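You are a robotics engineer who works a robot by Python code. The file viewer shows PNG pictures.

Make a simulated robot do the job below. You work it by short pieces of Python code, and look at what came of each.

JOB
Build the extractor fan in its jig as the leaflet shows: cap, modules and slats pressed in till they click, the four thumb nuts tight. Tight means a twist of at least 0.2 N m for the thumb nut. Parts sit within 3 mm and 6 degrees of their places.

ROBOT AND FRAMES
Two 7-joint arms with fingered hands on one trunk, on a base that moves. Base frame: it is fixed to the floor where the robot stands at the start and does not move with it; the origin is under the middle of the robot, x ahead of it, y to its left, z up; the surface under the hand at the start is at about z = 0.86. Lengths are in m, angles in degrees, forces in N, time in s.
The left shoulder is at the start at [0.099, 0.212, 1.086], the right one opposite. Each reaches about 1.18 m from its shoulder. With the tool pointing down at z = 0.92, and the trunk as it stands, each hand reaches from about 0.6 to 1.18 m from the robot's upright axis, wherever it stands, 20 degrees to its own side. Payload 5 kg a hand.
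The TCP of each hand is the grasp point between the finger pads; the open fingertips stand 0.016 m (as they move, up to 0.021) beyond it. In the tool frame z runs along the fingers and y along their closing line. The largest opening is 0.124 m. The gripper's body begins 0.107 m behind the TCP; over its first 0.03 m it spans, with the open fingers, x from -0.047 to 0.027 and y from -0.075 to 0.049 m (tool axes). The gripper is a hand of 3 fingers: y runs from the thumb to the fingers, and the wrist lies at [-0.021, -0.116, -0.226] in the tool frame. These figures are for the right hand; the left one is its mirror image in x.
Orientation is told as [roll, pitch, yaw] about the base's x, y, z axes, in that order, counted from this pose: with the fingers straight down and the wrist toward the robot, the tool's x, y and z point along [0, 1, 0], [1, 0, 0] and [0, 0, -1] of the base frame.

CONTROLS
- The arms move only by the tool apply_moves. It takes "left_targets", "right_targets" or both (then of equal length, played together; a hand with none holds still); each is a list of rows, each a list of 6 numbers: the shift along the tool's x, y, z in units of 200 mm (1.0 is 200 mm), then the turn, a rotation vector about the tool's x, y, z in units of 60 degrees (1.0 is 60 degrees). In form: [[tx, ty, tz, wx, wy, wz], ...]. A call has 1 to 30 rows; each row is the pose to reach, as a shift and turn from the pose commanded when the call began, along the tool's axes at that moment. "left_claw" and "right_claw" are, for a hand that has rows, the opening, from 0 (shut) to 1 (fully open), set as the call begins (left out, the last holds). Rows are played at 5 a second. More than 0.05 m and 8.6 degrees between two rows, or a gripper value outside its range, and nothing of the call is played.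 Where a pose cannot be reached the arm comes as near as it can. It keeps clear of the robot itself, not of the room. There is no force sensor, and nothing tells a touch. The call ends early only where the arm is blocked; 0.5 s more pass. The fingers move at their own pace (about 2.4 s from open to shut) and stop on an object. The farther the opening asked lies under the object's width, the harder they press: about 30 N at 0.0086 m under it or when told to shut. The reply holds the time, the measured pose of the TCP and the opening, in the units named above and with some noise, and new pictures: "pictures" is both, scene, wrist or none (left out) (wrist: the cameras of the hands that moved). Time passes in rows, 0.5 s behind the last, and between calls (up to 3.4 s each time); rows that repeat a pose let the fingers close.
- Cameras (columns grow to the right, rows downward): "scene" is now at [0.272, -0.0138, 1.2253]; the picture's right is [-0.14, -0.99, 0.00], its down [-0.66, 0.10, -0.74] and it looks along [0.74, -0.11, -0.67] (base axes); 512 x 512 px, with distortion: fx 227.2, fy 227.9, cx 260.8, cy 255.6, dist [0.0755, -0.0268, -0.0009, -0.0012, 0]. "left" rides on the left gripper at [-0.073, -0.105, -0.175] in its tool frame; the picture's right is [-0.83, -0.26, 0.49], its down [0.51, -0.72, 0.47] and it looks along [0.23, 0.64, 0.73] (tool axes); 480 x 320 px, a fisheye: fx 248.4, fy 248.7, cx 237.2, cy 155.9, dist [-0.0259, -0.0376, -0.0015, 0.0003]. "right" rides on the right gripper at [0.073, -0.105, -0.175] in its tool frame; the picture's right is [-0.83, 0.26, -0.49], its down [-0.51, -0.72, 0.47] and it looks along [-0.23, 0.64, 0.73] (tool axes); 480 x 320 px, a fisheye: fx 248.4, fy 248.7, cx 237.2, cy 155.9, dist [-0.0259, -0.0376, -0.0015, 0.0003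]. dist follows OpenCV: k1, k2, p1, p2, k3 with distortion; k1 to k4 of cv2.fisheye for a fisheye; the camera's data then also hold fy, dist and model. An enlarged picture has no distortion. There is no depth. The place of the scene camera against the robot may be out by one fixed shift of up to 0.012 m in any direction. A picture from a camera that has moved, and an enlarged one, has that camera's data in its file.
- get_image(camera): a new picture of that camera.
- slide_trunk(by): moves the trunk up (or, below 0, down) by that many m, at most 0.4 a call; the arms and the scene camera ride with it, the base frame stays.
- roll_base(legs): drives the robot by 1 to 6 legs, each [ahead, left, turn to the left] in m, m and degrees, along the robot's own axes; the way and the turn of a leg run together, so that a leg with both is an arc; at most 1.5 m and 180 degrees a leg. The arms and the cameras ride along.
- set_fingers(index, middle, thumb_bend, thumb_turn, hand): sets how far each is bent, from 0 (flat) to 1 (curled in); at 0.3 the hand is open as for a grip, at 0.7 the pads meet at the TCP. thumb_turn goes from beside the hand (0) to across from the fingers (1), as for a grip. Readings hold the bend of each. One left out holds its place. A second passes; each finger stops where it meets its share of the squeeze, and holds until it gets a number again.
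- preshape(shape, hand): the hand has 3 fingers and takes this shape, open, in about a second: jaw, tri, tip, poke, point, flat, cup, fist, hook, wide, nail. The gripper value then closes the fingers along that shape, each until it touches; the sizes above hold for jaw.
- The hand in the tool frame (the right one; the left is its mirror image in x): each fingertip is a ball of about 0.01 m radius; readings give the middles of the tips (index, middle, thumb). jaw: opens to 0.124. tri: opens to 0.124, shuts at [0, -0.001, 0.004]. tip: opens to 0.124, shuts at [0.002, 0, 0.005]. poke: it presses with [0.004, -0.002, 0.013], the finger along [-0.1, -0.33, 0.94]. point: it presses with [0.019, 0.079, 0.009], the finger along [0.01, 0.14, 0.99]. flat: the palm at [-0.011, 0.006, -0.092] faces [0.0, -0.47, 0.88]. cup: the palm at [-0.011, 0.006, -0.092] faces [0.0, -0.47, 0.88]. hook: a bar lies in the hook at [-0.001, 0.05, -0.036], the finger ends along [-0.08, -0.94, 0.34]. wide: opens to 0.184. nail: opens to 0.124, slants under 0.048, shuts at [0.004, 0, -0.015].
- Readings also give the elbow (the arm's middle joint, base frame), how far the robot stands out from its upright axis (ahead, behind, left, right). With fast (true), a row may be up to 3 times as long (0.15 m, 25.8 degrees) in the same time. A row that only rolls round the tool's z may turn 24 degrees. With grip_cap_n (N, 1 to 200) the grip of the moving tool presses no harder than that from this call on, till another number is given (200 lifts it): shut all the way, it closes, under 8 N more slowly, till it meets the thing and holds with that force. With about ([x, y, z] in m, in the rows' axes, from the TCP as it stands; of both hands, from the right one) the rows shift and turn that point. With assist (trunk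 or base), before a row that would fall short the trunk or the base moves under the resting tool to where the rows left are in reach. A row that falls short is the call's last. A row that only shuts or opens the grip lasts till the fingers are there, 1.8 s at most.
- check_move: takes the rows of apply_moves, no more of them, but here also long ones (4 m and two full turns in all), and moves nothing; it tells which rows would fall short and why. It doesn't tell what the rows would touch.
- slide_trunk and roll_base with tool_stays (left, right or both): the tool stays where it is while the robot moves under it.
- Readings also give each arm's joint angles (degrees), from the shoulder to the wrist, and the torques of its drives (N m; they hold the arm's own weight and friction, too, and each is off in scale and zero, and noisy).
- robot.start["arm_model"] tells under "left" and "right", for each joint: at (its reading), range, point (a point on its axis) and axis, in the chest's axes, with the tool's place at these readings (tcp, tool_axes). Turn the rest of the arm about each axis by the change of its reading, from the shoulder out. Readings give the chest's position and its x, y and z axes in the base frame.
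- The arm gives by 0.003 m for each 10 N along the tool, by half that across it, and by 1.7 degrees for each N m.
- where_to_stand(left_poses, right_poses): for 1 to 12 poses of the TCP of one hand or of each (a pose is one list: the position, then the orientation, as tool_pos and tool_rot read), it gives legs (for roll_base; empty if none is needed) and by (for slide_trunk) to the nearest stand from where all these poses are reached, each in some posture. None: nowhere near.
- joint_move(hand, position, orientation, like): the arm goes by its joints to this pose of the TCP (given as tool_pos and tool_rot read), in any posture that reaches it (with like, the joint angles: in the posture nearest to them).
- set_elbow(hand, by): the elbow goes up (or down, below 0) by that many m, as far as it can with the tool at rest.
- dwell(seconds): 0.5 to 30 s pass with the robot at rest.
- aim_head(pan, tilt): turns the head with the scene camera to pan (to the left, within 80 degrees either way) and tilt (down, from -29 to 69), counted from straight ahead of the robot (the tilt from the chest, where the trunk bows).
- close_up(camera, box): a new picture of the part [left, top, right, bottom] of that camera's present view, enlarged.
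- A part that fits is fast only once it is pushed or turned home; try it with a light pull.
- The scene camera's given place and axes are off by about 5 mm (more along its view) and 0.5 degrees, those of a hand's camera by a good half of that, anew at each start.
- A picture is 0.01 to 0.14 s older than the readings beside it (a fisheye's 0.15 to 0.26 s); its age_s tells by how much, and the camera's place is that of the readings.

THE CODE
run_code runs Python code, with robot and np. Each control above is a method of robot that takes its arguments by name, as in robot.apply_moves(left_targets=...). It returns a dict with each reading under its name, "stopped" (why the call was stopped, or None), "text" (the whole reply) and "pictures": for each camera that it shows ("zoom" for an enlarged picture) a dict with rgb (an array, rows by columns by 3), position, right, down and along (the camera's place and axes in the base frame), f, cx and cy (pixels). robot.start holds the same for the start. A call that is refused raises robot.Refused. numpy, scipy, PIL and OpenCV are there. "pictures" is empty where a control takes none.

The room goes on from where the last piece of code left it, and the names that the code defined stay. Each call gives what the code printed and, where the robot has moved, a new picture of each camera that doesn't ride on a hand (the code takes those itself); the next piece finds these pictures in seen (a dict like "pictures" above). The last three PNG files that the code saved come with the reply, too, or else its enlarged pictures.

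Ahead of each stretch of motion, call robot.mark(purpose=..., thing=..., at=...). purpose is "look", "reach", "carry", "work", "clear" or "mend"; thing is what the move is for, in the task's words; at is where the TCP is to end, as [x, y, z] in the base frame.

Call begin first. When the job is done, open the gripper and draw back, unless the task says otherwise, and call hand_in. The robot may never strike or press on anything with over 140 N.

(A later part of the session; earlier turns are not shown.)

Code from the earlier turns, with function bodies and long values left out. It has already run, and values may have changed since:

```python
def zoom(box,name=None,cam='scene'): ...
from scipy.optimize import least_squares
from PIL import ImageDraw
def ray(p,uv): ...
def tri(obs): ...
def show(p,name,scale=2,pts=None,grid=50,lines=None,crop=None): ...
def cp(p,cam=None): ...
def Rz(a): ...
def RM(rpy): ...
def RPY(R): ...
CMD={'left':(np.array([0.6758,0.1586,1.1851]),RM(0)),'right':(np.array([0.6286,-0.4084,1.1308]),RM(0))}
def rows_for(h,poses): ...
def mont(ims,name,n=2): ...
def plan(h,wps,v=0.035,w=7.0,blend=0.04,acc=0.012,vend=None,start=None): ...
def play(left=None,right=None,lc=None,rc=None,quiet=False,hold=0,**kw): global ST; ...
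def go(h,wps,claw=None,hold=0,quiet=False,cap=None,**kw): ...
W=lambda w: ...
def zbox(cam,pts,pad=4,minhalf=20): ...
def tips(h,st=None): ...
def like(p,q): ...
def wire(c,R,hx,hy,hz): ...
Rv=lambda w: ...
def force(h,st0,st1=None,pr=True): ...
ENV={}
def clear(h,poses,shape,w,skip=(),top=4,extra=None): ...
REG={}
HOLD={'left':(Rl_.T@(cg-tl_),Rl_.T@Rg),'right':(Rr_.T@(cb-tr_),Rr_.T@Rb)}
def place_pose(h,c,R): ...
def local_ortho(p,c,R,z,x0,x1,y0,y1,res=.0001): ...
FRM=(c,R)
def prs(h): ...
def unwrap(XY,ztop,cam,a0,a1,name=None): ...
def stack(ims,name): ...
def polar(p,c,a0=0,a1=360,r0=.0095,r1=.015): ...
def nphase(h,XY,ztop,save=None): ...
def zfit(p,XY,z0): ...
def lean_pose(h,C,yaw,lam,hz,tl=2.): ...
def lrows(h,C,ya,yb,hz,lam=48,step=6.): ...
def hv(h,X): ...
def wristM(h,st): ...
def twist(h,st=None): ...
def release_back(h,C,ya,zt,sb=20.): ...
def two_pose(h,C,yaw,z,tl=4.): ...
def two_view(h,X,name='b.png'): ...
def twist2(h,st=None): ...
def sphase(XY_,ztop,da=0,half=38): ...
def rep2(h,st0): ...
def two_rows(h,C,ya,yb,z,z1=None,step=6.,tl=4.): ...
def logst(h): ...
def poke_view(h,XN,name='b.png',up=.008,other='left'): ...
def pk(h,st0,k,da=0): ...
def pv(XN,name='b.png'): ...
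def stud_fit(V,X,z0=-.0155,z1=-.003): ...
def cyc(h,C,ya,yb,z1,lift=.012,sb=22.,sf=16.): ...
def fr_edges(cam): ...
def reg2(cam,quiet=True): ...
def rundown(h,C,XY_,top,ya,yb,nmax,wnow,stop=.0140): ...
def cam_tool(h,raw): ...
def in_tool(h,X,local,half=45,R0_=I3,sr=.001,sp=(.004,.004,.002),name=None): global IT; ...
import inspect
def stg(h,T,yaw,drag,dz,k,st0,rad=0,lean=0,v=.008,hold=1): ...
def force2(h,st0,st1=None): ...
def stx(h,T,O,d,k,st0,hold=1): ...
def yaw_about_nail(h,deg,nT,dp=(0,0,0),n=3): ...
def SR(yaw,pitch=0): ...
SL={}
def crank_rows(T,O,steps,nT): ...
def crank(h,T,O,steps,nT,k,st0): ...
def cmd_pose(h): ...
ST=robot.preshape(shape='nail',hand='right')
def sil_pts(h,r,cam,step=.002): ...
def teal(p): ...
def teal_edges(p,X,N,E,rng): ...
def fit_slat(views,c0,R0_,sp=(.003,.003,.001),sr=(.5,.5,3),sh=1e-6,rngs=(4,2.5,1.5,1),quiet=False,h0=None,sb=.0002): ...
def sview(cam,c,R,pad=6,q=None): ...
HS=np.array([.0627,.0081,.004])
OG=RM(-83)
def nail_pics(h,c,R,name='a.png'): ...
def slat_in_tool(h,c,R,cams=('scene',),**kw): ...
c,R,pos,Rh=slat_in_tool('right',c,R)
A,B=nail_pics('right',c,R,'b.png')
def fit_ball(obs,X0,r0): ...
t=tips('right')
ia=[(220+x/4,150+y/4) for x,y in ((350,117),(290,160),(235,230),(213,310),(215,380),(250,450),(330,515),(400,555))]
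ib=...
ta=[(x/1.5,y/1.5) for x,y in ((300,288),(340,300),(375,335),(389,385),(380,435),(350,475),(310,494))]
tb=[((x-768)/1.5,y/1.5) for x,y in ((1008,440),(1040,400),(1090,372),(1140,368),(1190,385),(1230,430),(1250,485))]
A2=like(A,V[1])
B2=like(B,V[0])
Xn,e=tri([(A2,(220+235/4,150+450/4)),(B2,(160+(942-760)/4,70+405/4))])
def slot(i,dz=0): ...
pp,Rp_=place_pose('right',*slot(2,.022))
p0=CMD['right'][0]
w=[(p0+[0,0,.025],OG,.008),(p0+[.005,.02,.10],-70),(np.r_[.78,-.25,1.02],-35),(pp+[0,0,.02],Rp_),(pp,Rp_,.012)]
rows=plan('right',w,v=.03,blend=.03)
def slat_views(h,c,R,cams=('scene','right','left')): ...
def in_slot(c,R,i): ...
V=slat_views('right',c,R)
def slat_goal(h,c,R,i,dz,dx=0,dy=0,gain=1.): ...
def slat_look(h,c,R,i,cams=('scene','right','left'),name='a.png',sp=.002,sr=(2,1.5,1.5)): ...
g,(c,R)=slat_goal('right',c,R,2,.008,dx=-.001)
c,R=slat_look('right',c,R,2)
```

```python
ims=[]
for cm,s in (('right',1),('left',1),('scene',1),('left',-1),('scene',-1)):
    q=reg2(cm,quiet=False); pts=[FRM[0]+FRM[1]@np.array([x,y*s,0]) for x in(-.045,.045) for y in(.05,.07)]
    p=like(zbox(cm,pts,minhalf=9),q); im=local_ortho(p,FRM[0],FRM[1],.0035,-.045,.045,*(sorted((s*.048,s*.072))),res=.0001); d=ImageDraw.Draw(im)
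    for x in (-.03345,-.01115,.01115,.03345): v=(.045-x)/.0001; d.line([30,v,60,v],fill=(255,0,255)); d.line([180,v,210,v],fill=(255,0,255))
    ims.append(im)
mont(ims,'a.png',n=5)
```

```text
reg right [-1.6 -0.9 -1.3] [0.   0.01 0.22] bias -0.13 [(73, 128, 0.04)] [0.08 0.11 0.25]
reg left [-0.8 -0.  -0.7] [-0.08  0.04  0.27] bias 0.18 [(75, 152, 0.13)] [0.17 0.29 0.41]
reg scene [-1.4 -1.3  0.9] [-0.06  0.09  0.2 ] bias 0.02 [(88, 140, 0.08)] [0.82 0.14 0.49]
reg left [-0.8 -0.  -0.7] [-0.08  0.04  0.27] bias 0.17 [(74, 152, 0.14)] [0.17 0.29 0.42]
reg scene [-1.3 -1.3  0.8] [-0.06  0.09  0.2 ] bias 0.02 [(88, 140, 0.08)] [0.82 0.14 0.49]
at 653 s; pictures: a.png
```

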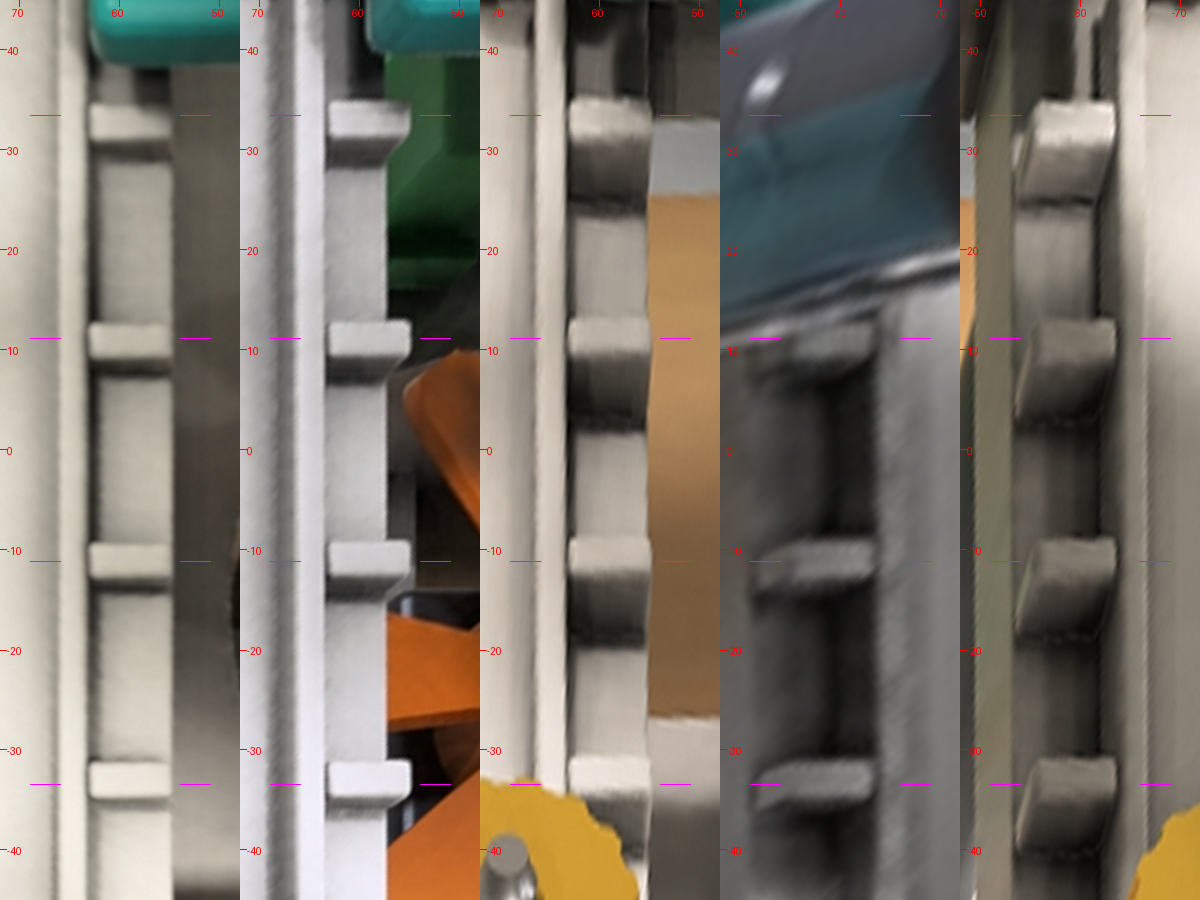

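```python
PIT=.0219
def slot(i,dz=0): return FRM[0]+FRM[1]@np.array([PIT*i,-.0001,.004+dz]),FRM[1]@Rz(90)
src=inspect.getsource(slat_look).replace('.0223*i+k*.01115','PIT*(i+k/2)').replace('.059*s,.002]),FRM[1],.00175,.004,.002','.059*s,.0018]),FRM[1],.00185,.004,.0018'); exec(src)
V=slat_views('right',c,R); c,R=fit_slat(V,c,R,sp=.001,sr=(2,1,1),sh=np.array([.001,.0003,.0002]),rngs=(1.5,1,.7)); in_slot(c,R,2)
g,(c,R)=slat_goal('right',c,R,2,.0005)
st0=ST
go('right',[(g[0]+[0,0,.005],g[1]),(g[0],g[1])],v=.004,blend=.002,hold=1,quiet=True); force('right',st0); prs('right')
c,R=slat_look('right',c,R,2)
```

```text
slat [ 0.8109 -0.09    0.9769] roll,pitch,yaw [-1.13  0.51 91.38] size [125.7  16.    8.2] bias [ 0.    0.03 -0.01] n [(121, 34, 0.08), (80, 15, 0.1), (94, 17, 0.12)] sd [0.15 0.11 0.12] [1.52 0.17 0.21]
  off slot mm [-0.04 -0.51  8.39] left end x,z [0.08 7.93] right end [-0.17  8.85] yaw -0.12 roll -1.1
force on hand [-0.6 -0.2  3. ] resid [ 0.18 -0.2  -0.06 -0.01 -0.01  0.03  0.03]
t 654.1 err [-1.8  0.3  1.8] [4.6, 0.0, 1.9] w 0.0109 tips [[6.1, 15.2, -13.8], [2.9, -16.9, -16.8]]
slat [ 0.8108 -0.0891  0.9704] roll,pitch,yaw [-1.08 -0.44 91.88] size [125.4  16.2   8. ] bias [-0.   -0.09 -0.17] n [(114, 34, 0.07), (81, 17, 0.09), (109, 24, 0.12)] sd [0.13 0.09 0.11] [1.04 0.13 0.15]
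  off slot mm [-0.2   0.4   1.88] left end x,z [-0.59  2.4 ] right end [0.19 1.37] yaw 0.38 roll -1.1
at 654 s; pictures: scene, a.png
```

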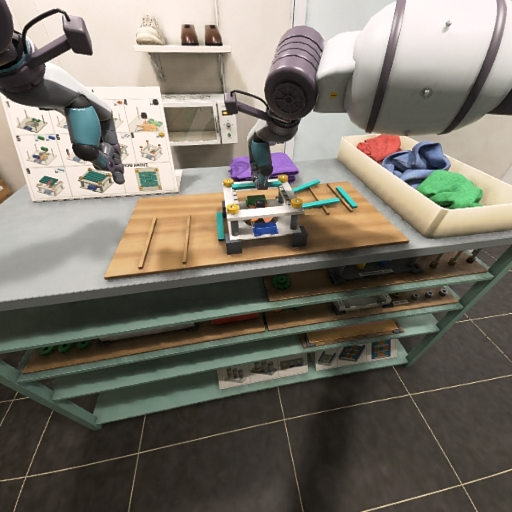

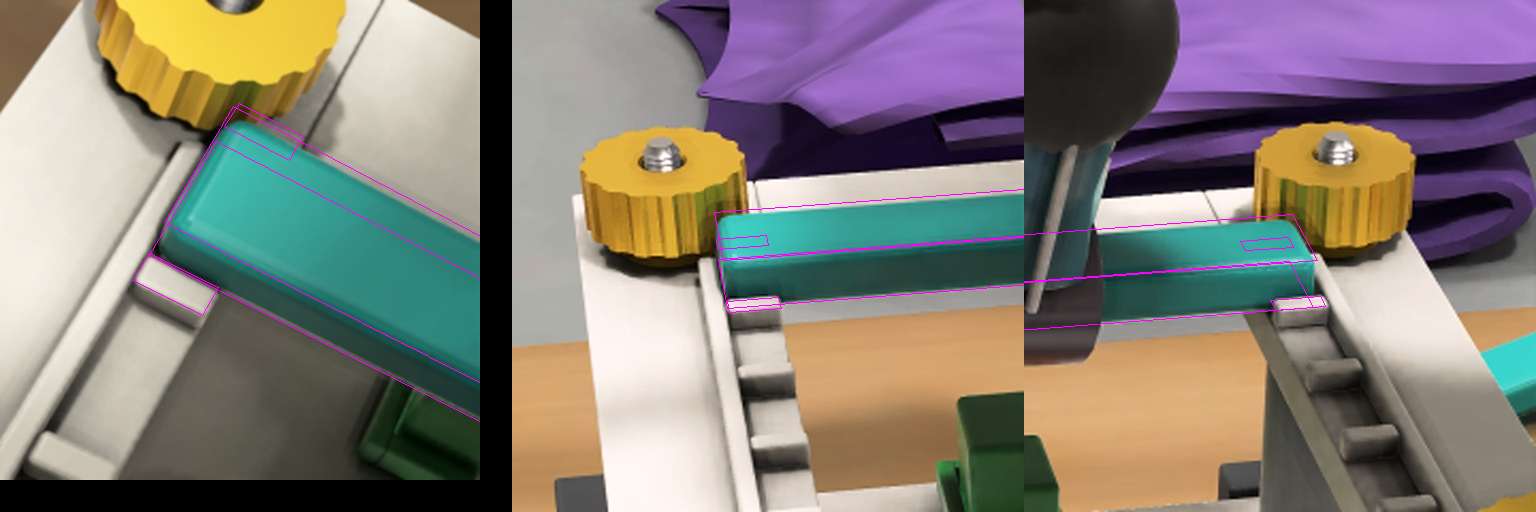

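```python
robot.mark(purpose='work',thing='slat 1 (press till it clicks)',at=g[0].tolist())
go('right',[(g[0]+[0,0,-.012],g[1])],v=.006,hold=1,quiet=True,cap=12); force('right',st0); prs('right')
c,R=slat_look('right',c,R,2)
X=c+[0,0,.006]; mont([show(cp(zbox(cm,[X],minhalf=hf)),None,1.4,grid=0) for cm,hf in(('left',36),('scene',16))],'b.png')
```

```text
force on hand [-3.  -2.1 19.5] resid [ 0.45 -0.61 -0.17  0.37 -0.08 -0.   -0.11]
t 655.0 err [-0.4 -0.1  9.6] [4.6, -0.3, 1.8] w 0.0119 tips [[5.9, 15.2, -14.9], [2.9, -16.9, -16.8]]
slat [ 0.8108 -0.0895  0.9697] roll,pitch,yaw [-0.95 -0.14 92.1 ] size [125.4  16.2   8. ] bias [-0.01 -0.11 -0.14] n [(109, 32, 0.06), (80, 17, 0.09), (102, 21, 0.17)] sd [0.14 0.09 0.13] [1.11 0.15 0.17]
  off slot mm [-0.22 -0.04  1.13] left end x,z [-0.83  1.34] right end [0.39 0.92] yaw 0.60 roll -0.9
at 655 s; pictures: scene, a.png, b.png
```

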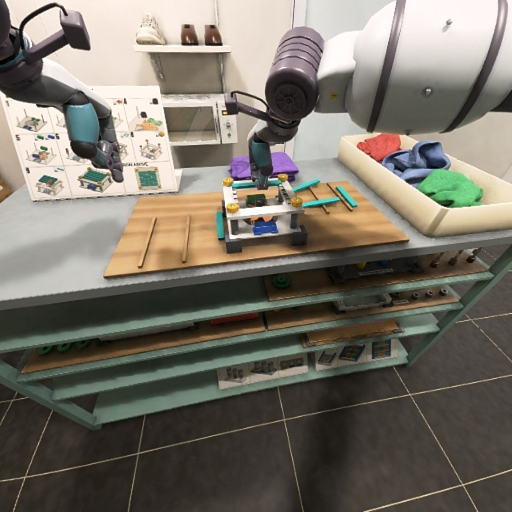

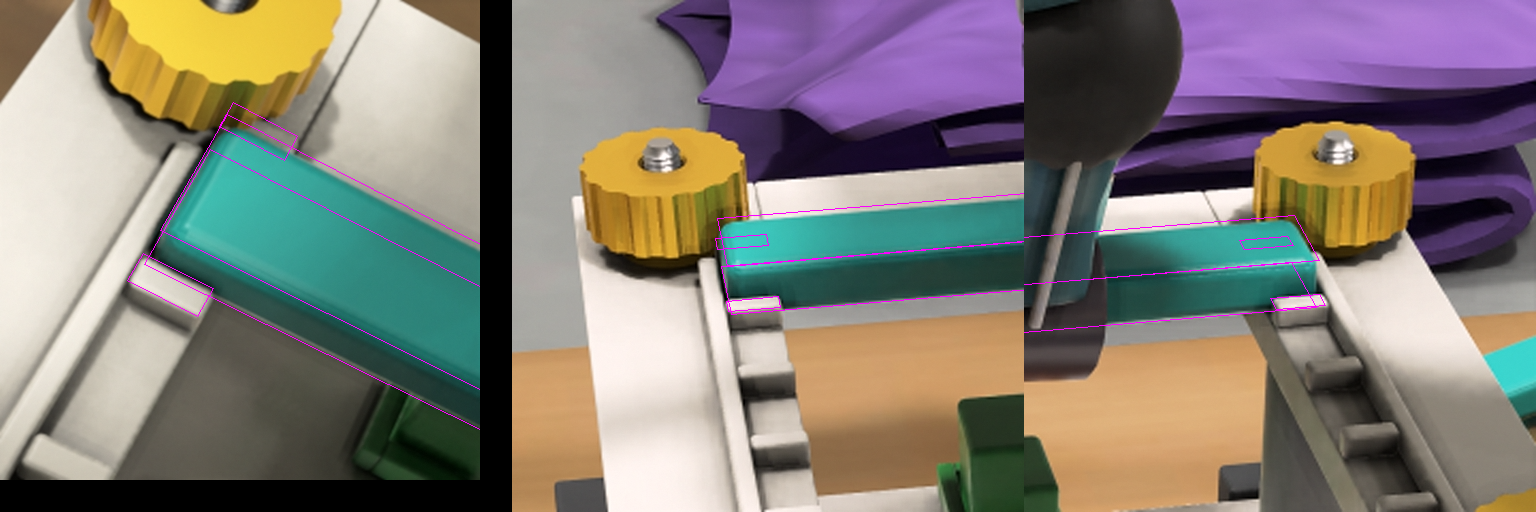

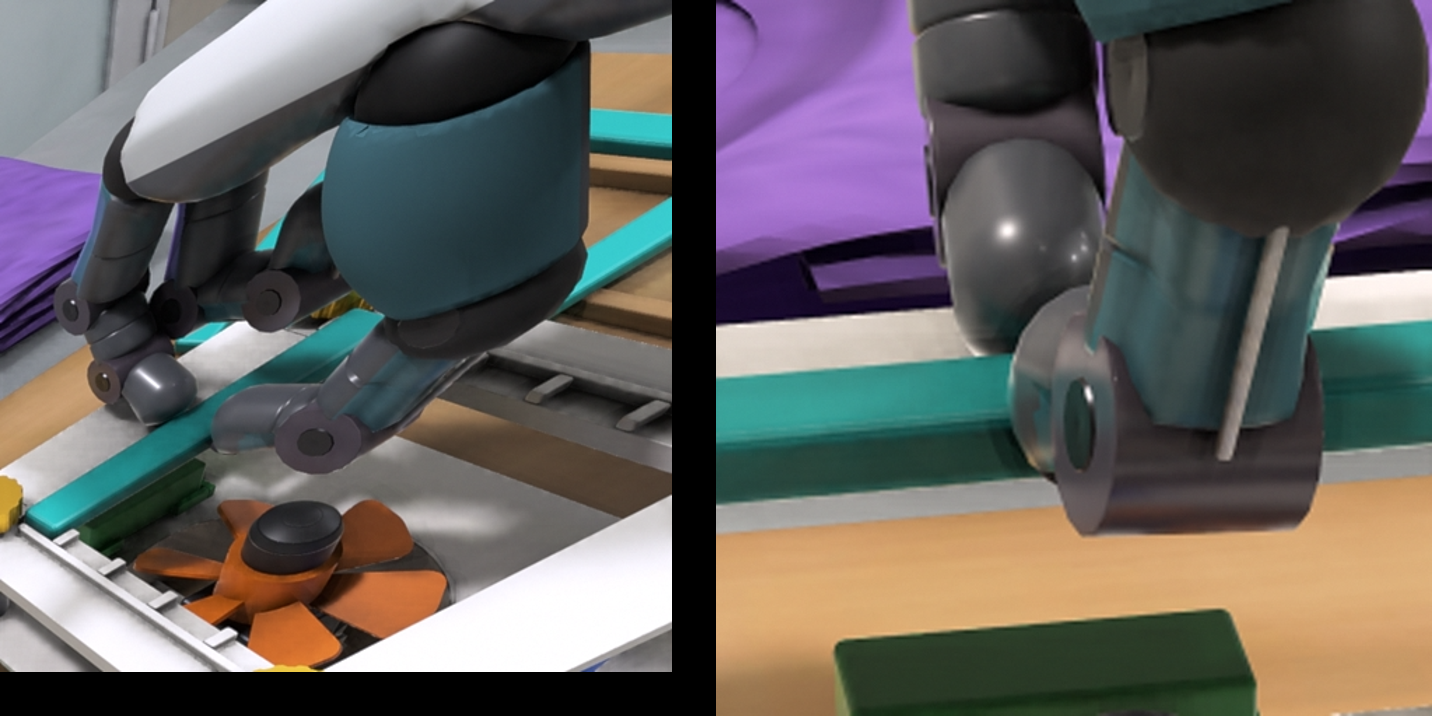

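```python
go('right',[(g[0]+[0,0,-.020],g[1])],v=.006,hold=1,quiet=True,cap=12); force('right',st0); prs('right')
c,R=slat_look('right',c,R,2)
X=c+[0,0,.006]; mont([show(cp(zbox(cm,[X],minhalf=hf)),None,1.4,grid=0) for cm,hf in(('left',22),('right',40))],'b.png')
```

```text
force on hand [ 0.3 -0.9 18.4] resid [ 0.5  -0.74 -0.17  0.21 -0.07 -0.03 -0.19]
t 656.0 err [-1.2  2.7 10.7] [5.0, -0.8, 1.8] w 0.0099 tips [[6.4, 12.3, -17.4], [3.4, -14.5, -16.7]]
slat [ 0.8107 -0.0895  0.9698] roll,pitch,yaw [-1.32 -0.06 91.92] size [125.4  16.2   8. ] bias [-0.02 -0.13 -0.16] n [(108, 32, 0.07), (74, 17, 0.08), (106, 17, 0.12)] sd [0.13 0.1  0.12] [1.11 0.16 0.17]
  off slot mm [-0.25 -0.06  1.2 ] left end x,z [-0.68  1.33] right end [0.18 1.07] yaw 0.42 roll -1.3
at 664 s; pictures: scene, a.png, b.png
```

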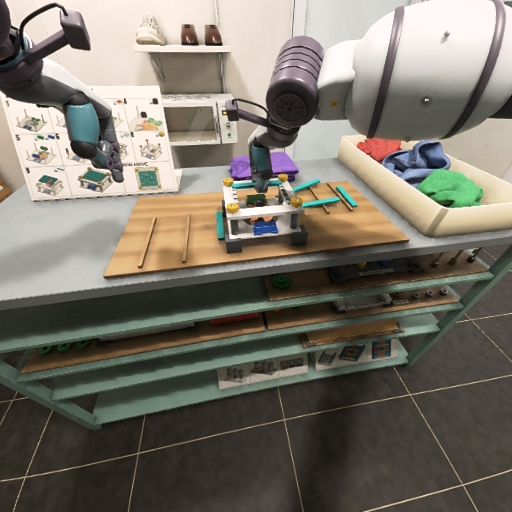

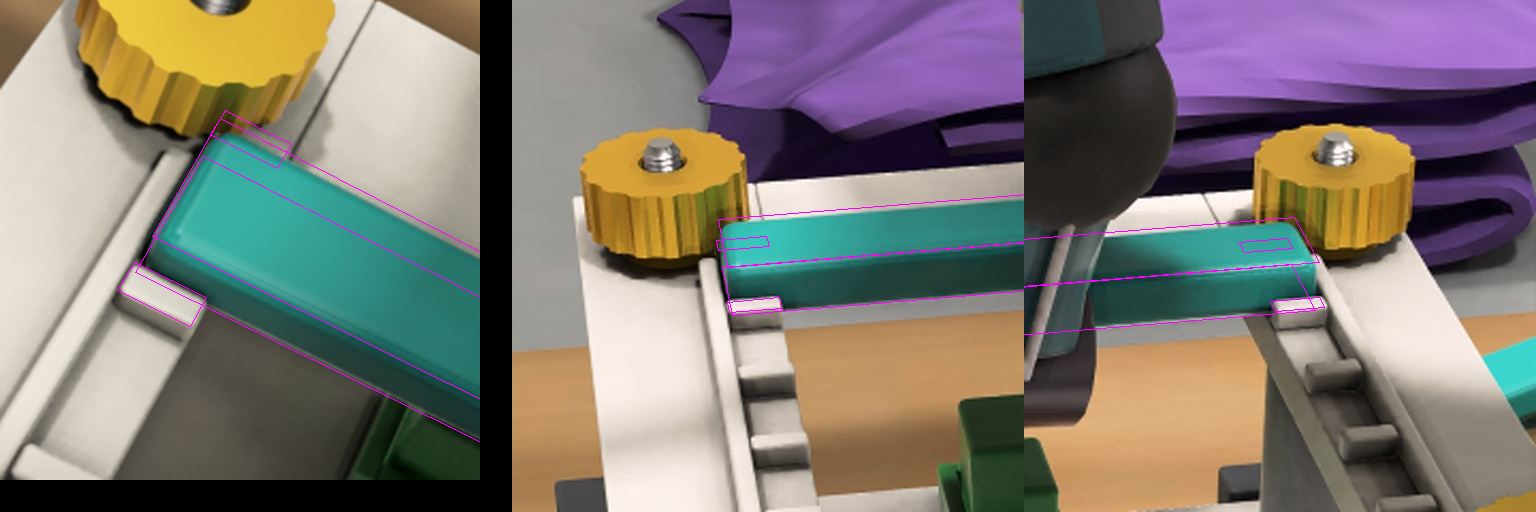

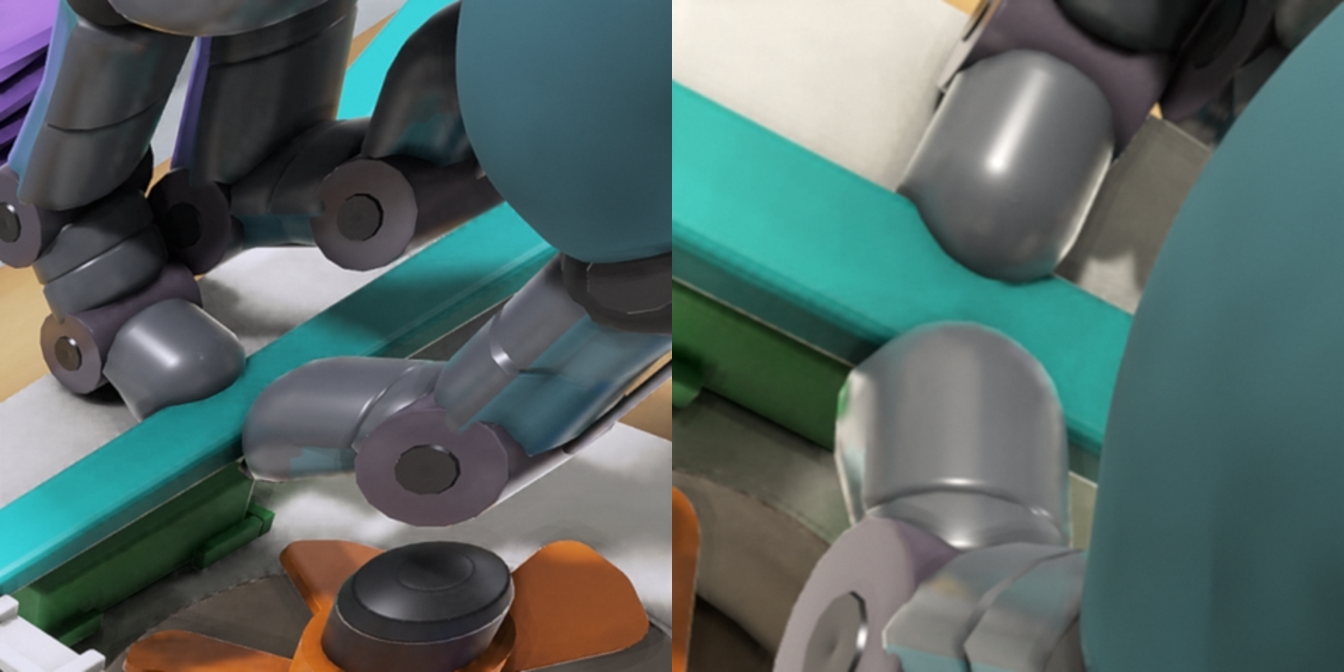

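```python
PL={2:(c,R)}
GT=np.array([.0041,.0002,-.0032])
def grip_pose(c,R,yaw):
    Ry=RM(yaw); a=R[:,0]*np.sign(R[:,0]@Ry[:,0]); y=np.cross([0,0,-1],a); y/=np.linalg.norm(y); Rh=np.c_[a,y,np.cross(a,y)]; return c-Rh@GT,Rh
SL['S3']=(np.array([.8450,-.2730,.8822]),SR(-90.5,6.0),HS)
g3=grip_pose(*SL['S3'][:2],0); print(g3[0],RPY(g3[1]))
NL=np.array([-.003,.0078,.0135]); OP=RM(-45); RO=np.array([.0013,.0013,0])
def press_pose(i,y=0,h='left',O=None):
    O=OP if O is None else O; return slot(i,.004)[0]+FRM[1]@np.array([0,y,0])+RO-O@(NL*([1,1,1] if h=='left' else [-1,1,1]))
pr_=press_pose(2)
robot.mark(purpose='clear',thing='slat 1',at=(g[0]+[0,0,.04]).tolist())
go('right',[(g[0]+[0,0,-.009],g[1])],claw=W(.021),v=.01,hold=2,quiet=True,cap=200)
robot.mark(purpose='reach',thing='slat 2 (right hand), slat 1 to press (left hand)',at=g3[0].tolist())
Rp=plan('right',[(g[0]+[0,0,.02],g[1],.012),(g[0]+[.005,-.02,.05],0),(np.r_[.84,-.265,1.0],g3[1]),(g3[0]+[0,0,.05],g3[1]),(g3[0]+[0,0,.012],g3[1],.012)],blend=.03)
Lp=[CMD['left']]*7+plan('left',[(pr_+[-.01,.04,.04],OP),(pr_+[0,0,.008],OP,.015)],blend=.02)
print(len(Rp),len(Lp),clear('right',Rp,'nail',.021,skip=('S3','S1','board')))
n=max(len(Rp),len(Lp)); print(robot.check_move(left_targets=rows_for('left',(Lp+[Lp[-1]]*n)[:n]),right_targets=rows_for('right',(Rp+[Rp[-1]]*n)[:n]))['text'].split('\n')[0])
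play(left=Lp,right=Rp,hold=1,grip_cap_n=200)
c,R=slat_look('left',*PL[2],2,cams=('scene','left'))
```

```text
[ 0.8448 -0.2774  0.8794] [-6.   0.  -0.5]
15 20 frameB -12.8 (row 0, [0.003 0.021 0.005]); battR0 0.5 (row 14, [ 0.    -0.021  0.004]); cap 7.1 (row 0, [ 0.    -0.024  0.011]); hub 15.2 (row 0, [ 0.    -0.024  0.011])
every row is in reach
left pos [ 0.8091 -0.0797  0.9972] rot [-0.3, -0.1, -44.4] err mm [0.2 0.8 3.1] deg [-0.3  0.1  0.6] w 0.0 tips [[-0.0046, 0.001, 0.0042], [0.0133, -0.0038, -0.0565], [-0.0076, -0.0045, -0.0499]]
   q [138.8, 27.6, -91.5, 92.9, 87.3, -59.4, 24.6] tq [42.08, 1.54, 15.45, -2.32, -0.12, 1.01, 0.71]
right pos [ 0.8435 -0.2777  0.89  ] rot [-5.9, 0.2, -0.4] err mm [-1.3 -0.3 -1.4] deg [0.1 0.2 0.1] w 0.021 tips [[0.0048, 0.021, -0.0142], [-0.0132, -0.0049, -0.0563], [0.0017, -0.021, -0.0156]]
   q [141.7, 53.1, -107.7, 102.2, -115.5, 64.3, -124.5] tq [35.05, -5.46, 17.28, -2.98, -0.62, -0.46, 0.23]
t 670.1 stopped None chest [0.0828, -0.0, 1.1002]
slat [ 0.8105 -0.0892  0.97  ] roll,pitch,yaw [-0.07  0.08 91.75] size [125.4  16.2   8. ] bias [-0.07 -0.08] n [(148, 32, 0.05), (103, 20, 0.05)] sd [0.13 0.11 0.1 ] [1.07 0.16 0.19]
  off slot mm [-0.43  0.27  1.48] left end x,z [-0.69  1.46] right end [-0.18  1.5 ] yaw 0.25 roll -0.1
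at 670 s; pictures: scene, a.png
```

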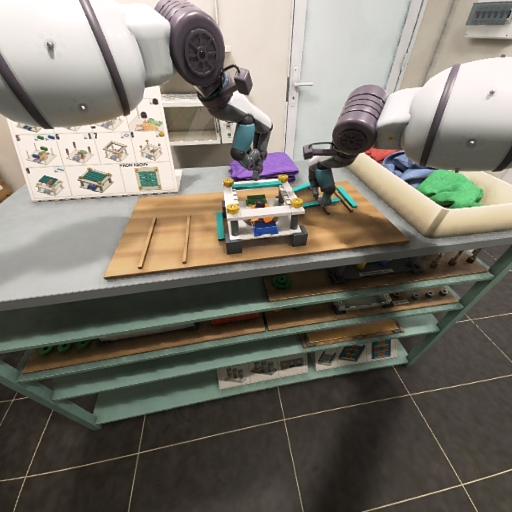

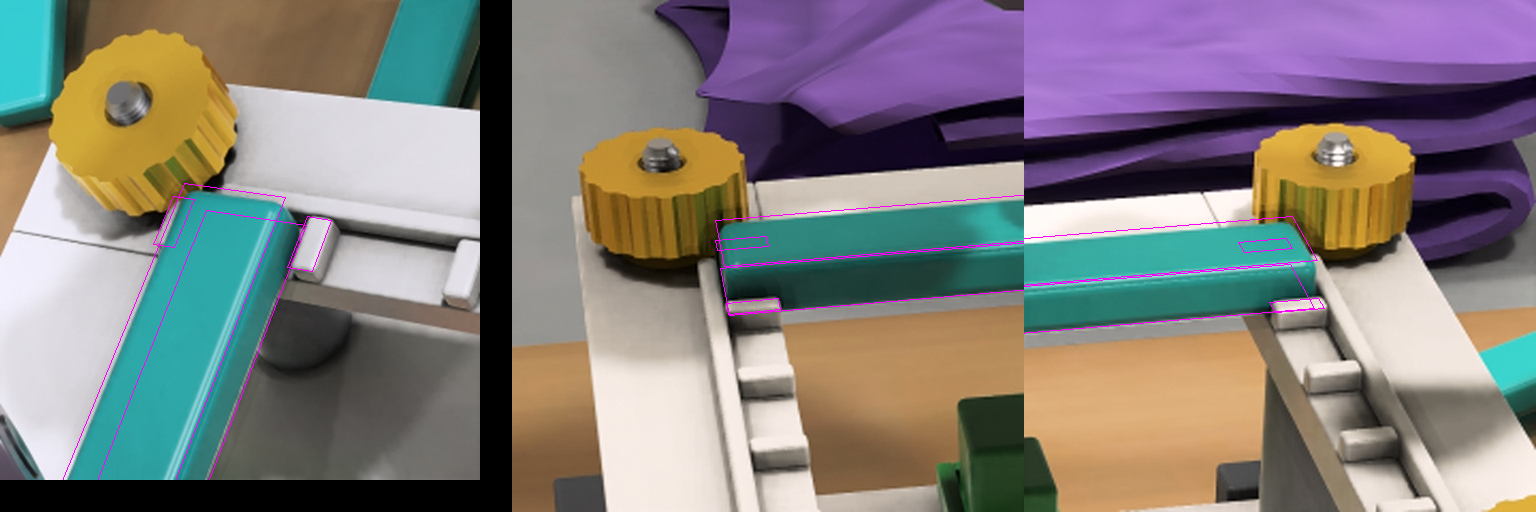

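```python
robot.mark(purpose='work',thing='slat 1 (press till it clicks)',at=pr_.tolist())
stF=ST
go('left',[(pr_+[.002,0,-.021],OP)],v=.008,hold=1,quiet=True,cap=200); print(force2('left',stF)[0].round(1)); prs('left')
c,R=slat_look('left',c,R,2,cams=('scene','left'))
```

```text
[ 4.9 -1.8 31.7]
t 671.6 err [ 0.1 -3.7 21.7] [-0.5, -1.3, -44.3] w 0.0 tips [[-4.1, -1.7, 2.7], [-7.6, -4.5, -49.9]]
slat [ 0.8107 -0.0891  0.9699] roll,pitch,yaw [ 0.13  0.12 91.68] size [125.4  16.2   8. ] bias [-0.01 -0.06] n [(140, 32, 0.07), (82, 17, 0.04)] sd [0.17 0.12 0.12] [1.09 0.17 0.25]
  off slot mm [-0.29  0.33  1.36] left end x,z [-0.47  1.31] right end [-0.1   1.42] yaw 0.18 roll 0.1
at 672 s; pictures: scene, a.png
```

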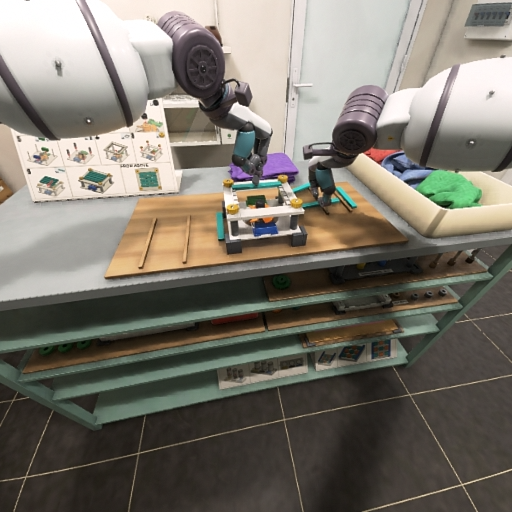

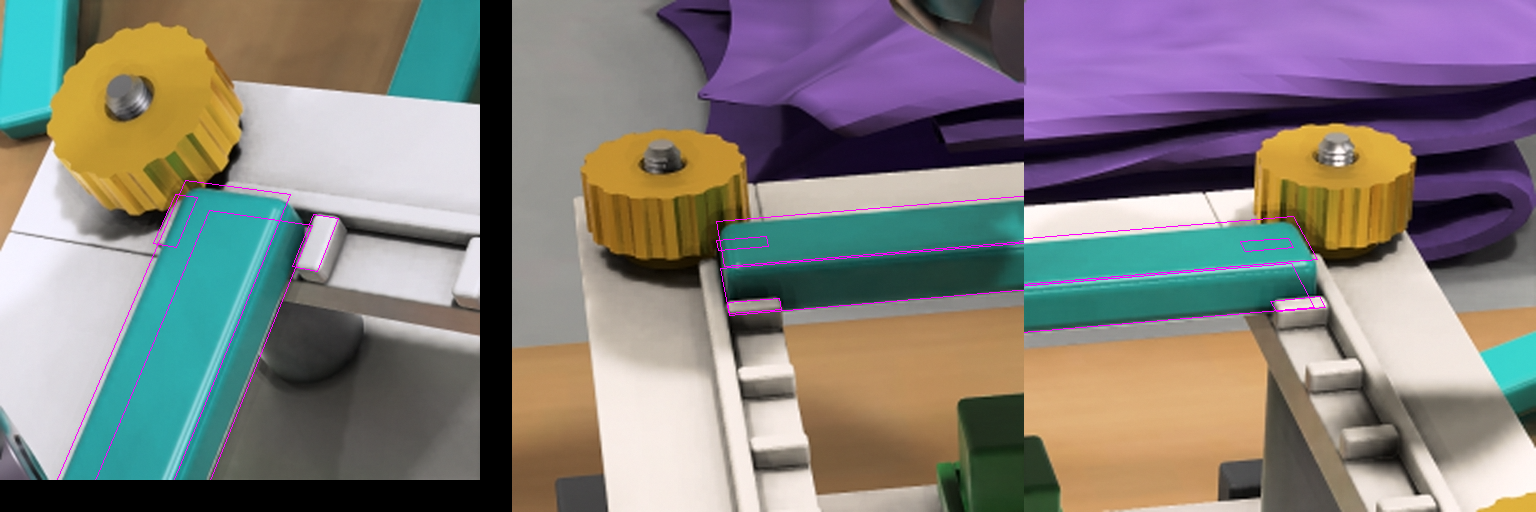

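```python
ims=[]
for cm,s,hf in (('left',-1,14),('scene',1,4.5),('scene',-1,4.5)):
    q=reg2(cm); X=FRM[0]+FRM[1]@np.array([.036,.054*s,.002]); p=like(zbox(cm,[X],pad=0,minhalf=hf),q)
    L=lambda a,b:[FRM[0]+FRM[1]@np.array(a),FRM[0]+FRM[1]@np.array(b)]
    ims.append(show(p,None,1,grid=0)); ims.append(show(p,None,1,grid=0,lines=[L((.02,.0548*s,0),(.05,.0548*s,0)),L((.0357,.04*s,0),(.0357,.062*s,0)),L((.0357,.04*s,.0013),(.0357,.05*s,.0013))]))
mont([ims[i] for i in(0,2,4,1,3,5)],'a.png',n=3)
lf=ENV['leaflet']; print(lf)
p=zoom([20,160,75,205],cam='scene'); p2=zoom([70,155,125,200],cam='scene'); mont([show(p,None,1.4,grid=0),show(p2,None,1.4,grid=0)],'b.png')
```

```text
('b', array([1.08, 0.4 , 1.  ]), array([[1., 0., 0.],
       [0., 1., 0.],
       [0., 0., 1.]]), array([0.06, 0.28, 0.17]))
at 672 s; pictures: a.png, b.png
```

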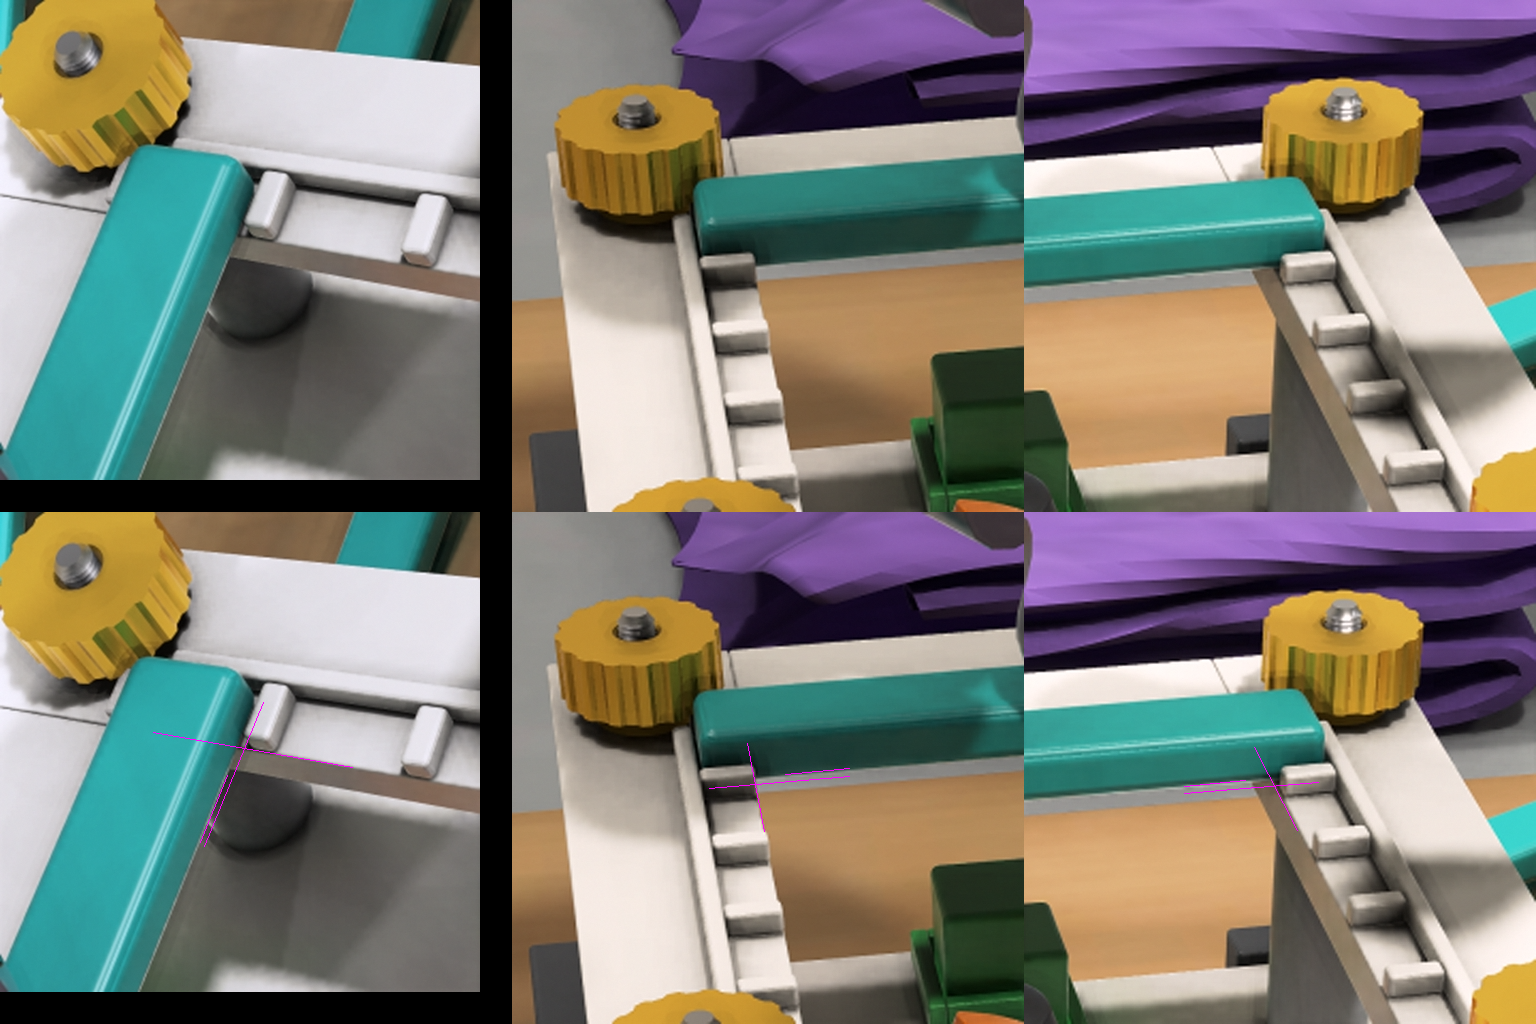

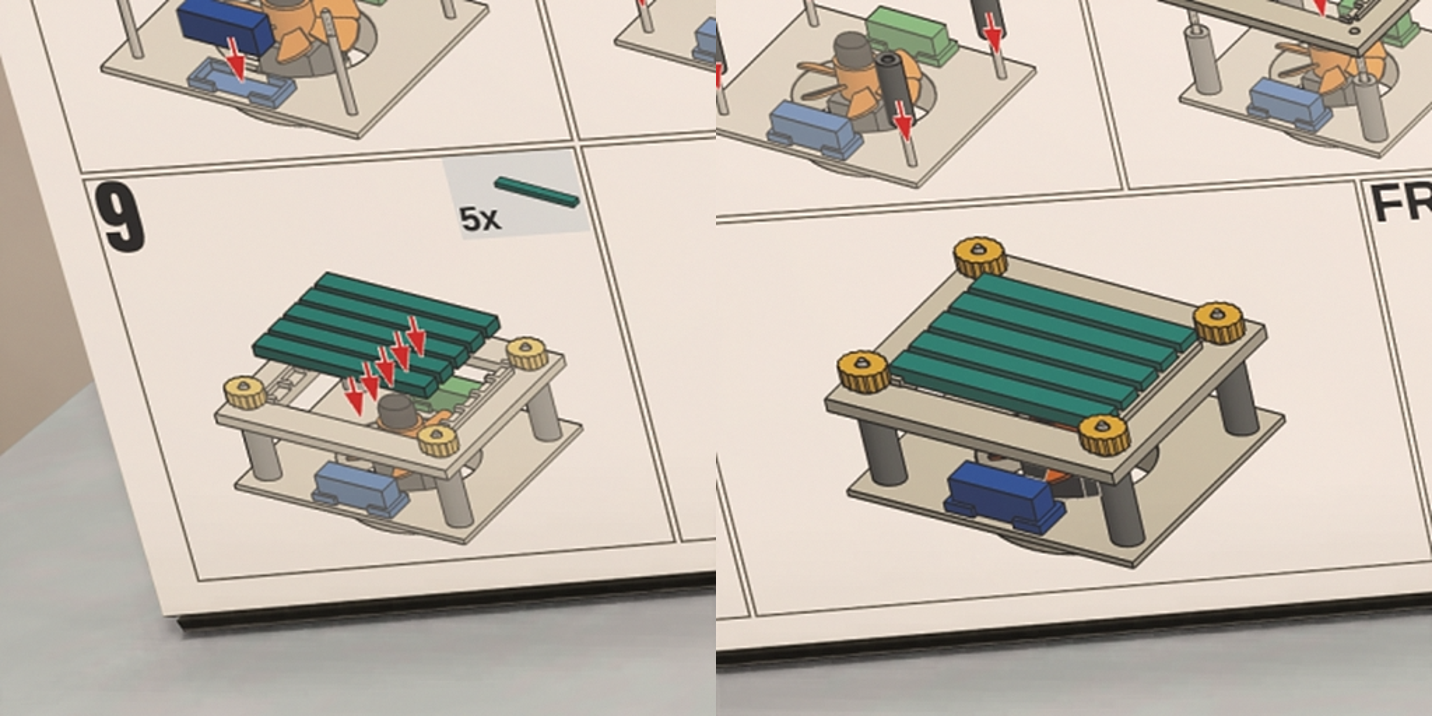

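```python
go('left',[(pr_+[.0045,-.001,-.033],OP)],v=.008,hold=1,quiet=True,cap=200); print(force2('left',stF)[0].round(1)); prs('left')
c,R=slat_look('left',c,R,2,cams=('scene','left'))
X=c+[0,0,.008]; show(cp(zbox('scene',[X],minhalf=12)),'b.png',1.4,grid=0)
print(ENV['green'],ENV['blue'])
```

```text
[ 0.6  0.5 51.1]
t 672.7 err [-2.2 -1.9 32.8] [-0.6, -1.4, -44.6] w 0.0 tips [[-4.6, -2.7, 2.9], [-8.4, -5.7, -49.9]]
slat [ 0.8108 -0.0893  0.9697] roll,pitch,yaw [ 0.18  0.11 91.66] size [125.4  16.2   8. ] bias [ 0.03 -0.07] n [(142, 34, 0.08), (99, 24, 0.06)] sd [0.15 0.11 0.11] [1.06 0.16 0.21]
  off slot mm [-0.13  0.11  1.18] left end x,z [-0.28  1.13] right end [0.03 1.24] yaw 0.15 roll 0.2
('b', array([ 0.8351, -0.0892,  0.9166]), array([[ 0.9998, -0.022 ,  0.    ],
       [ 0.022 ,  0.9998,  0.    ],
       [ 0.    ,  0.    ,  1.    ]]), array([0.01 , 0.025, 0.01 ])) ('b', array([ 0.6994, -0.0922,  0.916 ]), array([[ 0.9998, -0.022 ,  0.    ],
       [ 0.022 ,  0.9998,  0.    ],
       [ 0.    ,  0.    ,  1.    ]]), array([0.01 , 0.025, 0.01 ]))
at 673 s; pictures: scene, a.png, b.png
```

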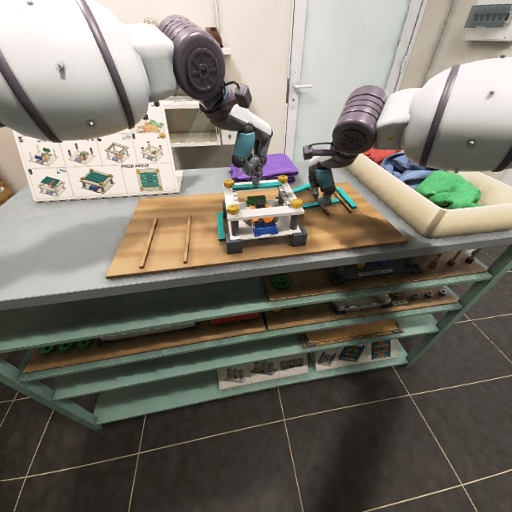

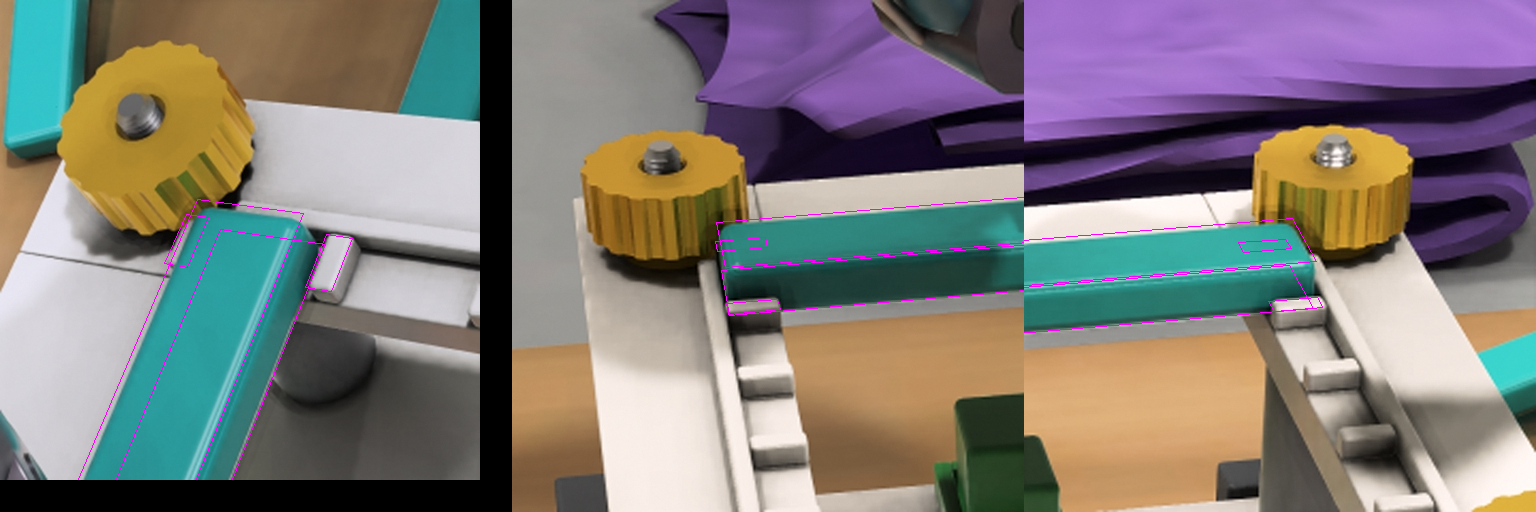

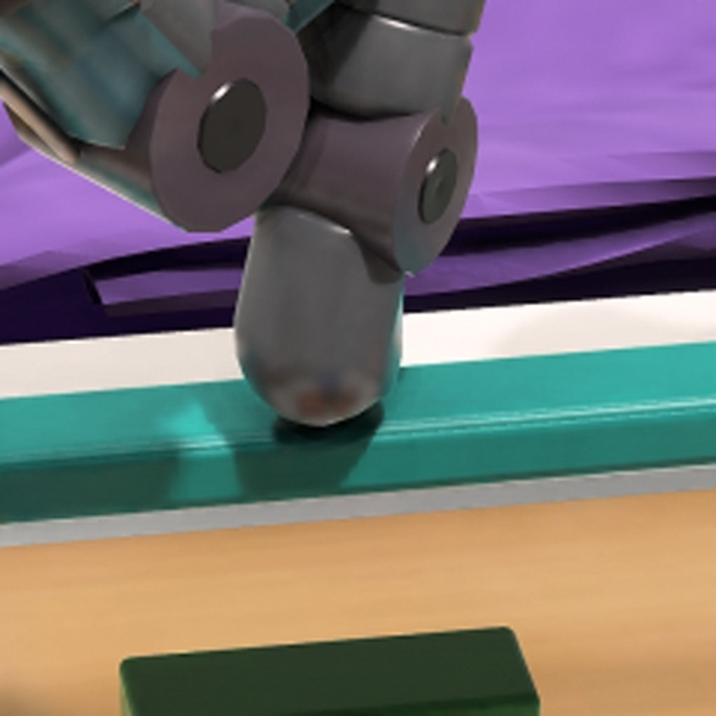

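```python
PL[2]=(c,R); LSB=(np.array([.79,.09,1.02]),RM(-60))
robot.mark(purpose='clear',thing='slat 1',at=LSB[0].tolist())
go('left',[(pr_+[0,0,.02],OP,.02),(pr_+[0,.03,.04],OP),LSB],blend=.02,quiet=True,hold=1)
c,R=slat_look('left',*PL[2],2,cams=('scene','left'),name='b.png'); PL[2]=(c,R)
c,R,pos,Rh=slat_in_tool('right',*SL['S3'][:2]); SL['S3']=(c,R,HS)
A,B=nail_pics('right',c,R)
```

```text
slat [ 0.8107 -0.0894  0.9698] roll,pitch,yaw [ 0.43  0.01 91.87] size [125.4  16.2   8. ] bias [-0.04  0.  ] n [(149, 33, 0.03), (111, 0, 0.02)] sd [0.09 0.13 0.09] [1.06 0.14 0.16]
  off slot mm [-0.31  0.06  1.28] left end x,z [-0.69  1.33] right end [0.07 1.23] yaw 0.37 roll 0.4
slat [ 0.8459 -0.2734  0.8817] roll,pitch,yaw [ -0.07  -5.82 -90.1 ] size [125.4  16.2   8. ] bias [ 0.07 -0.08] n [(82, 17, 0.04), (49, 1, 0.04)] sd [0.22 0.15 0.21] [0.49 0.27 0.3 ]
  in tool mm [3.6 2.1 8.6] long axis [-1.     0.005  0.003] up [-0.003 -0.001 -1.   ]
at 675 s; pictures: scene, b.png, a.png
```

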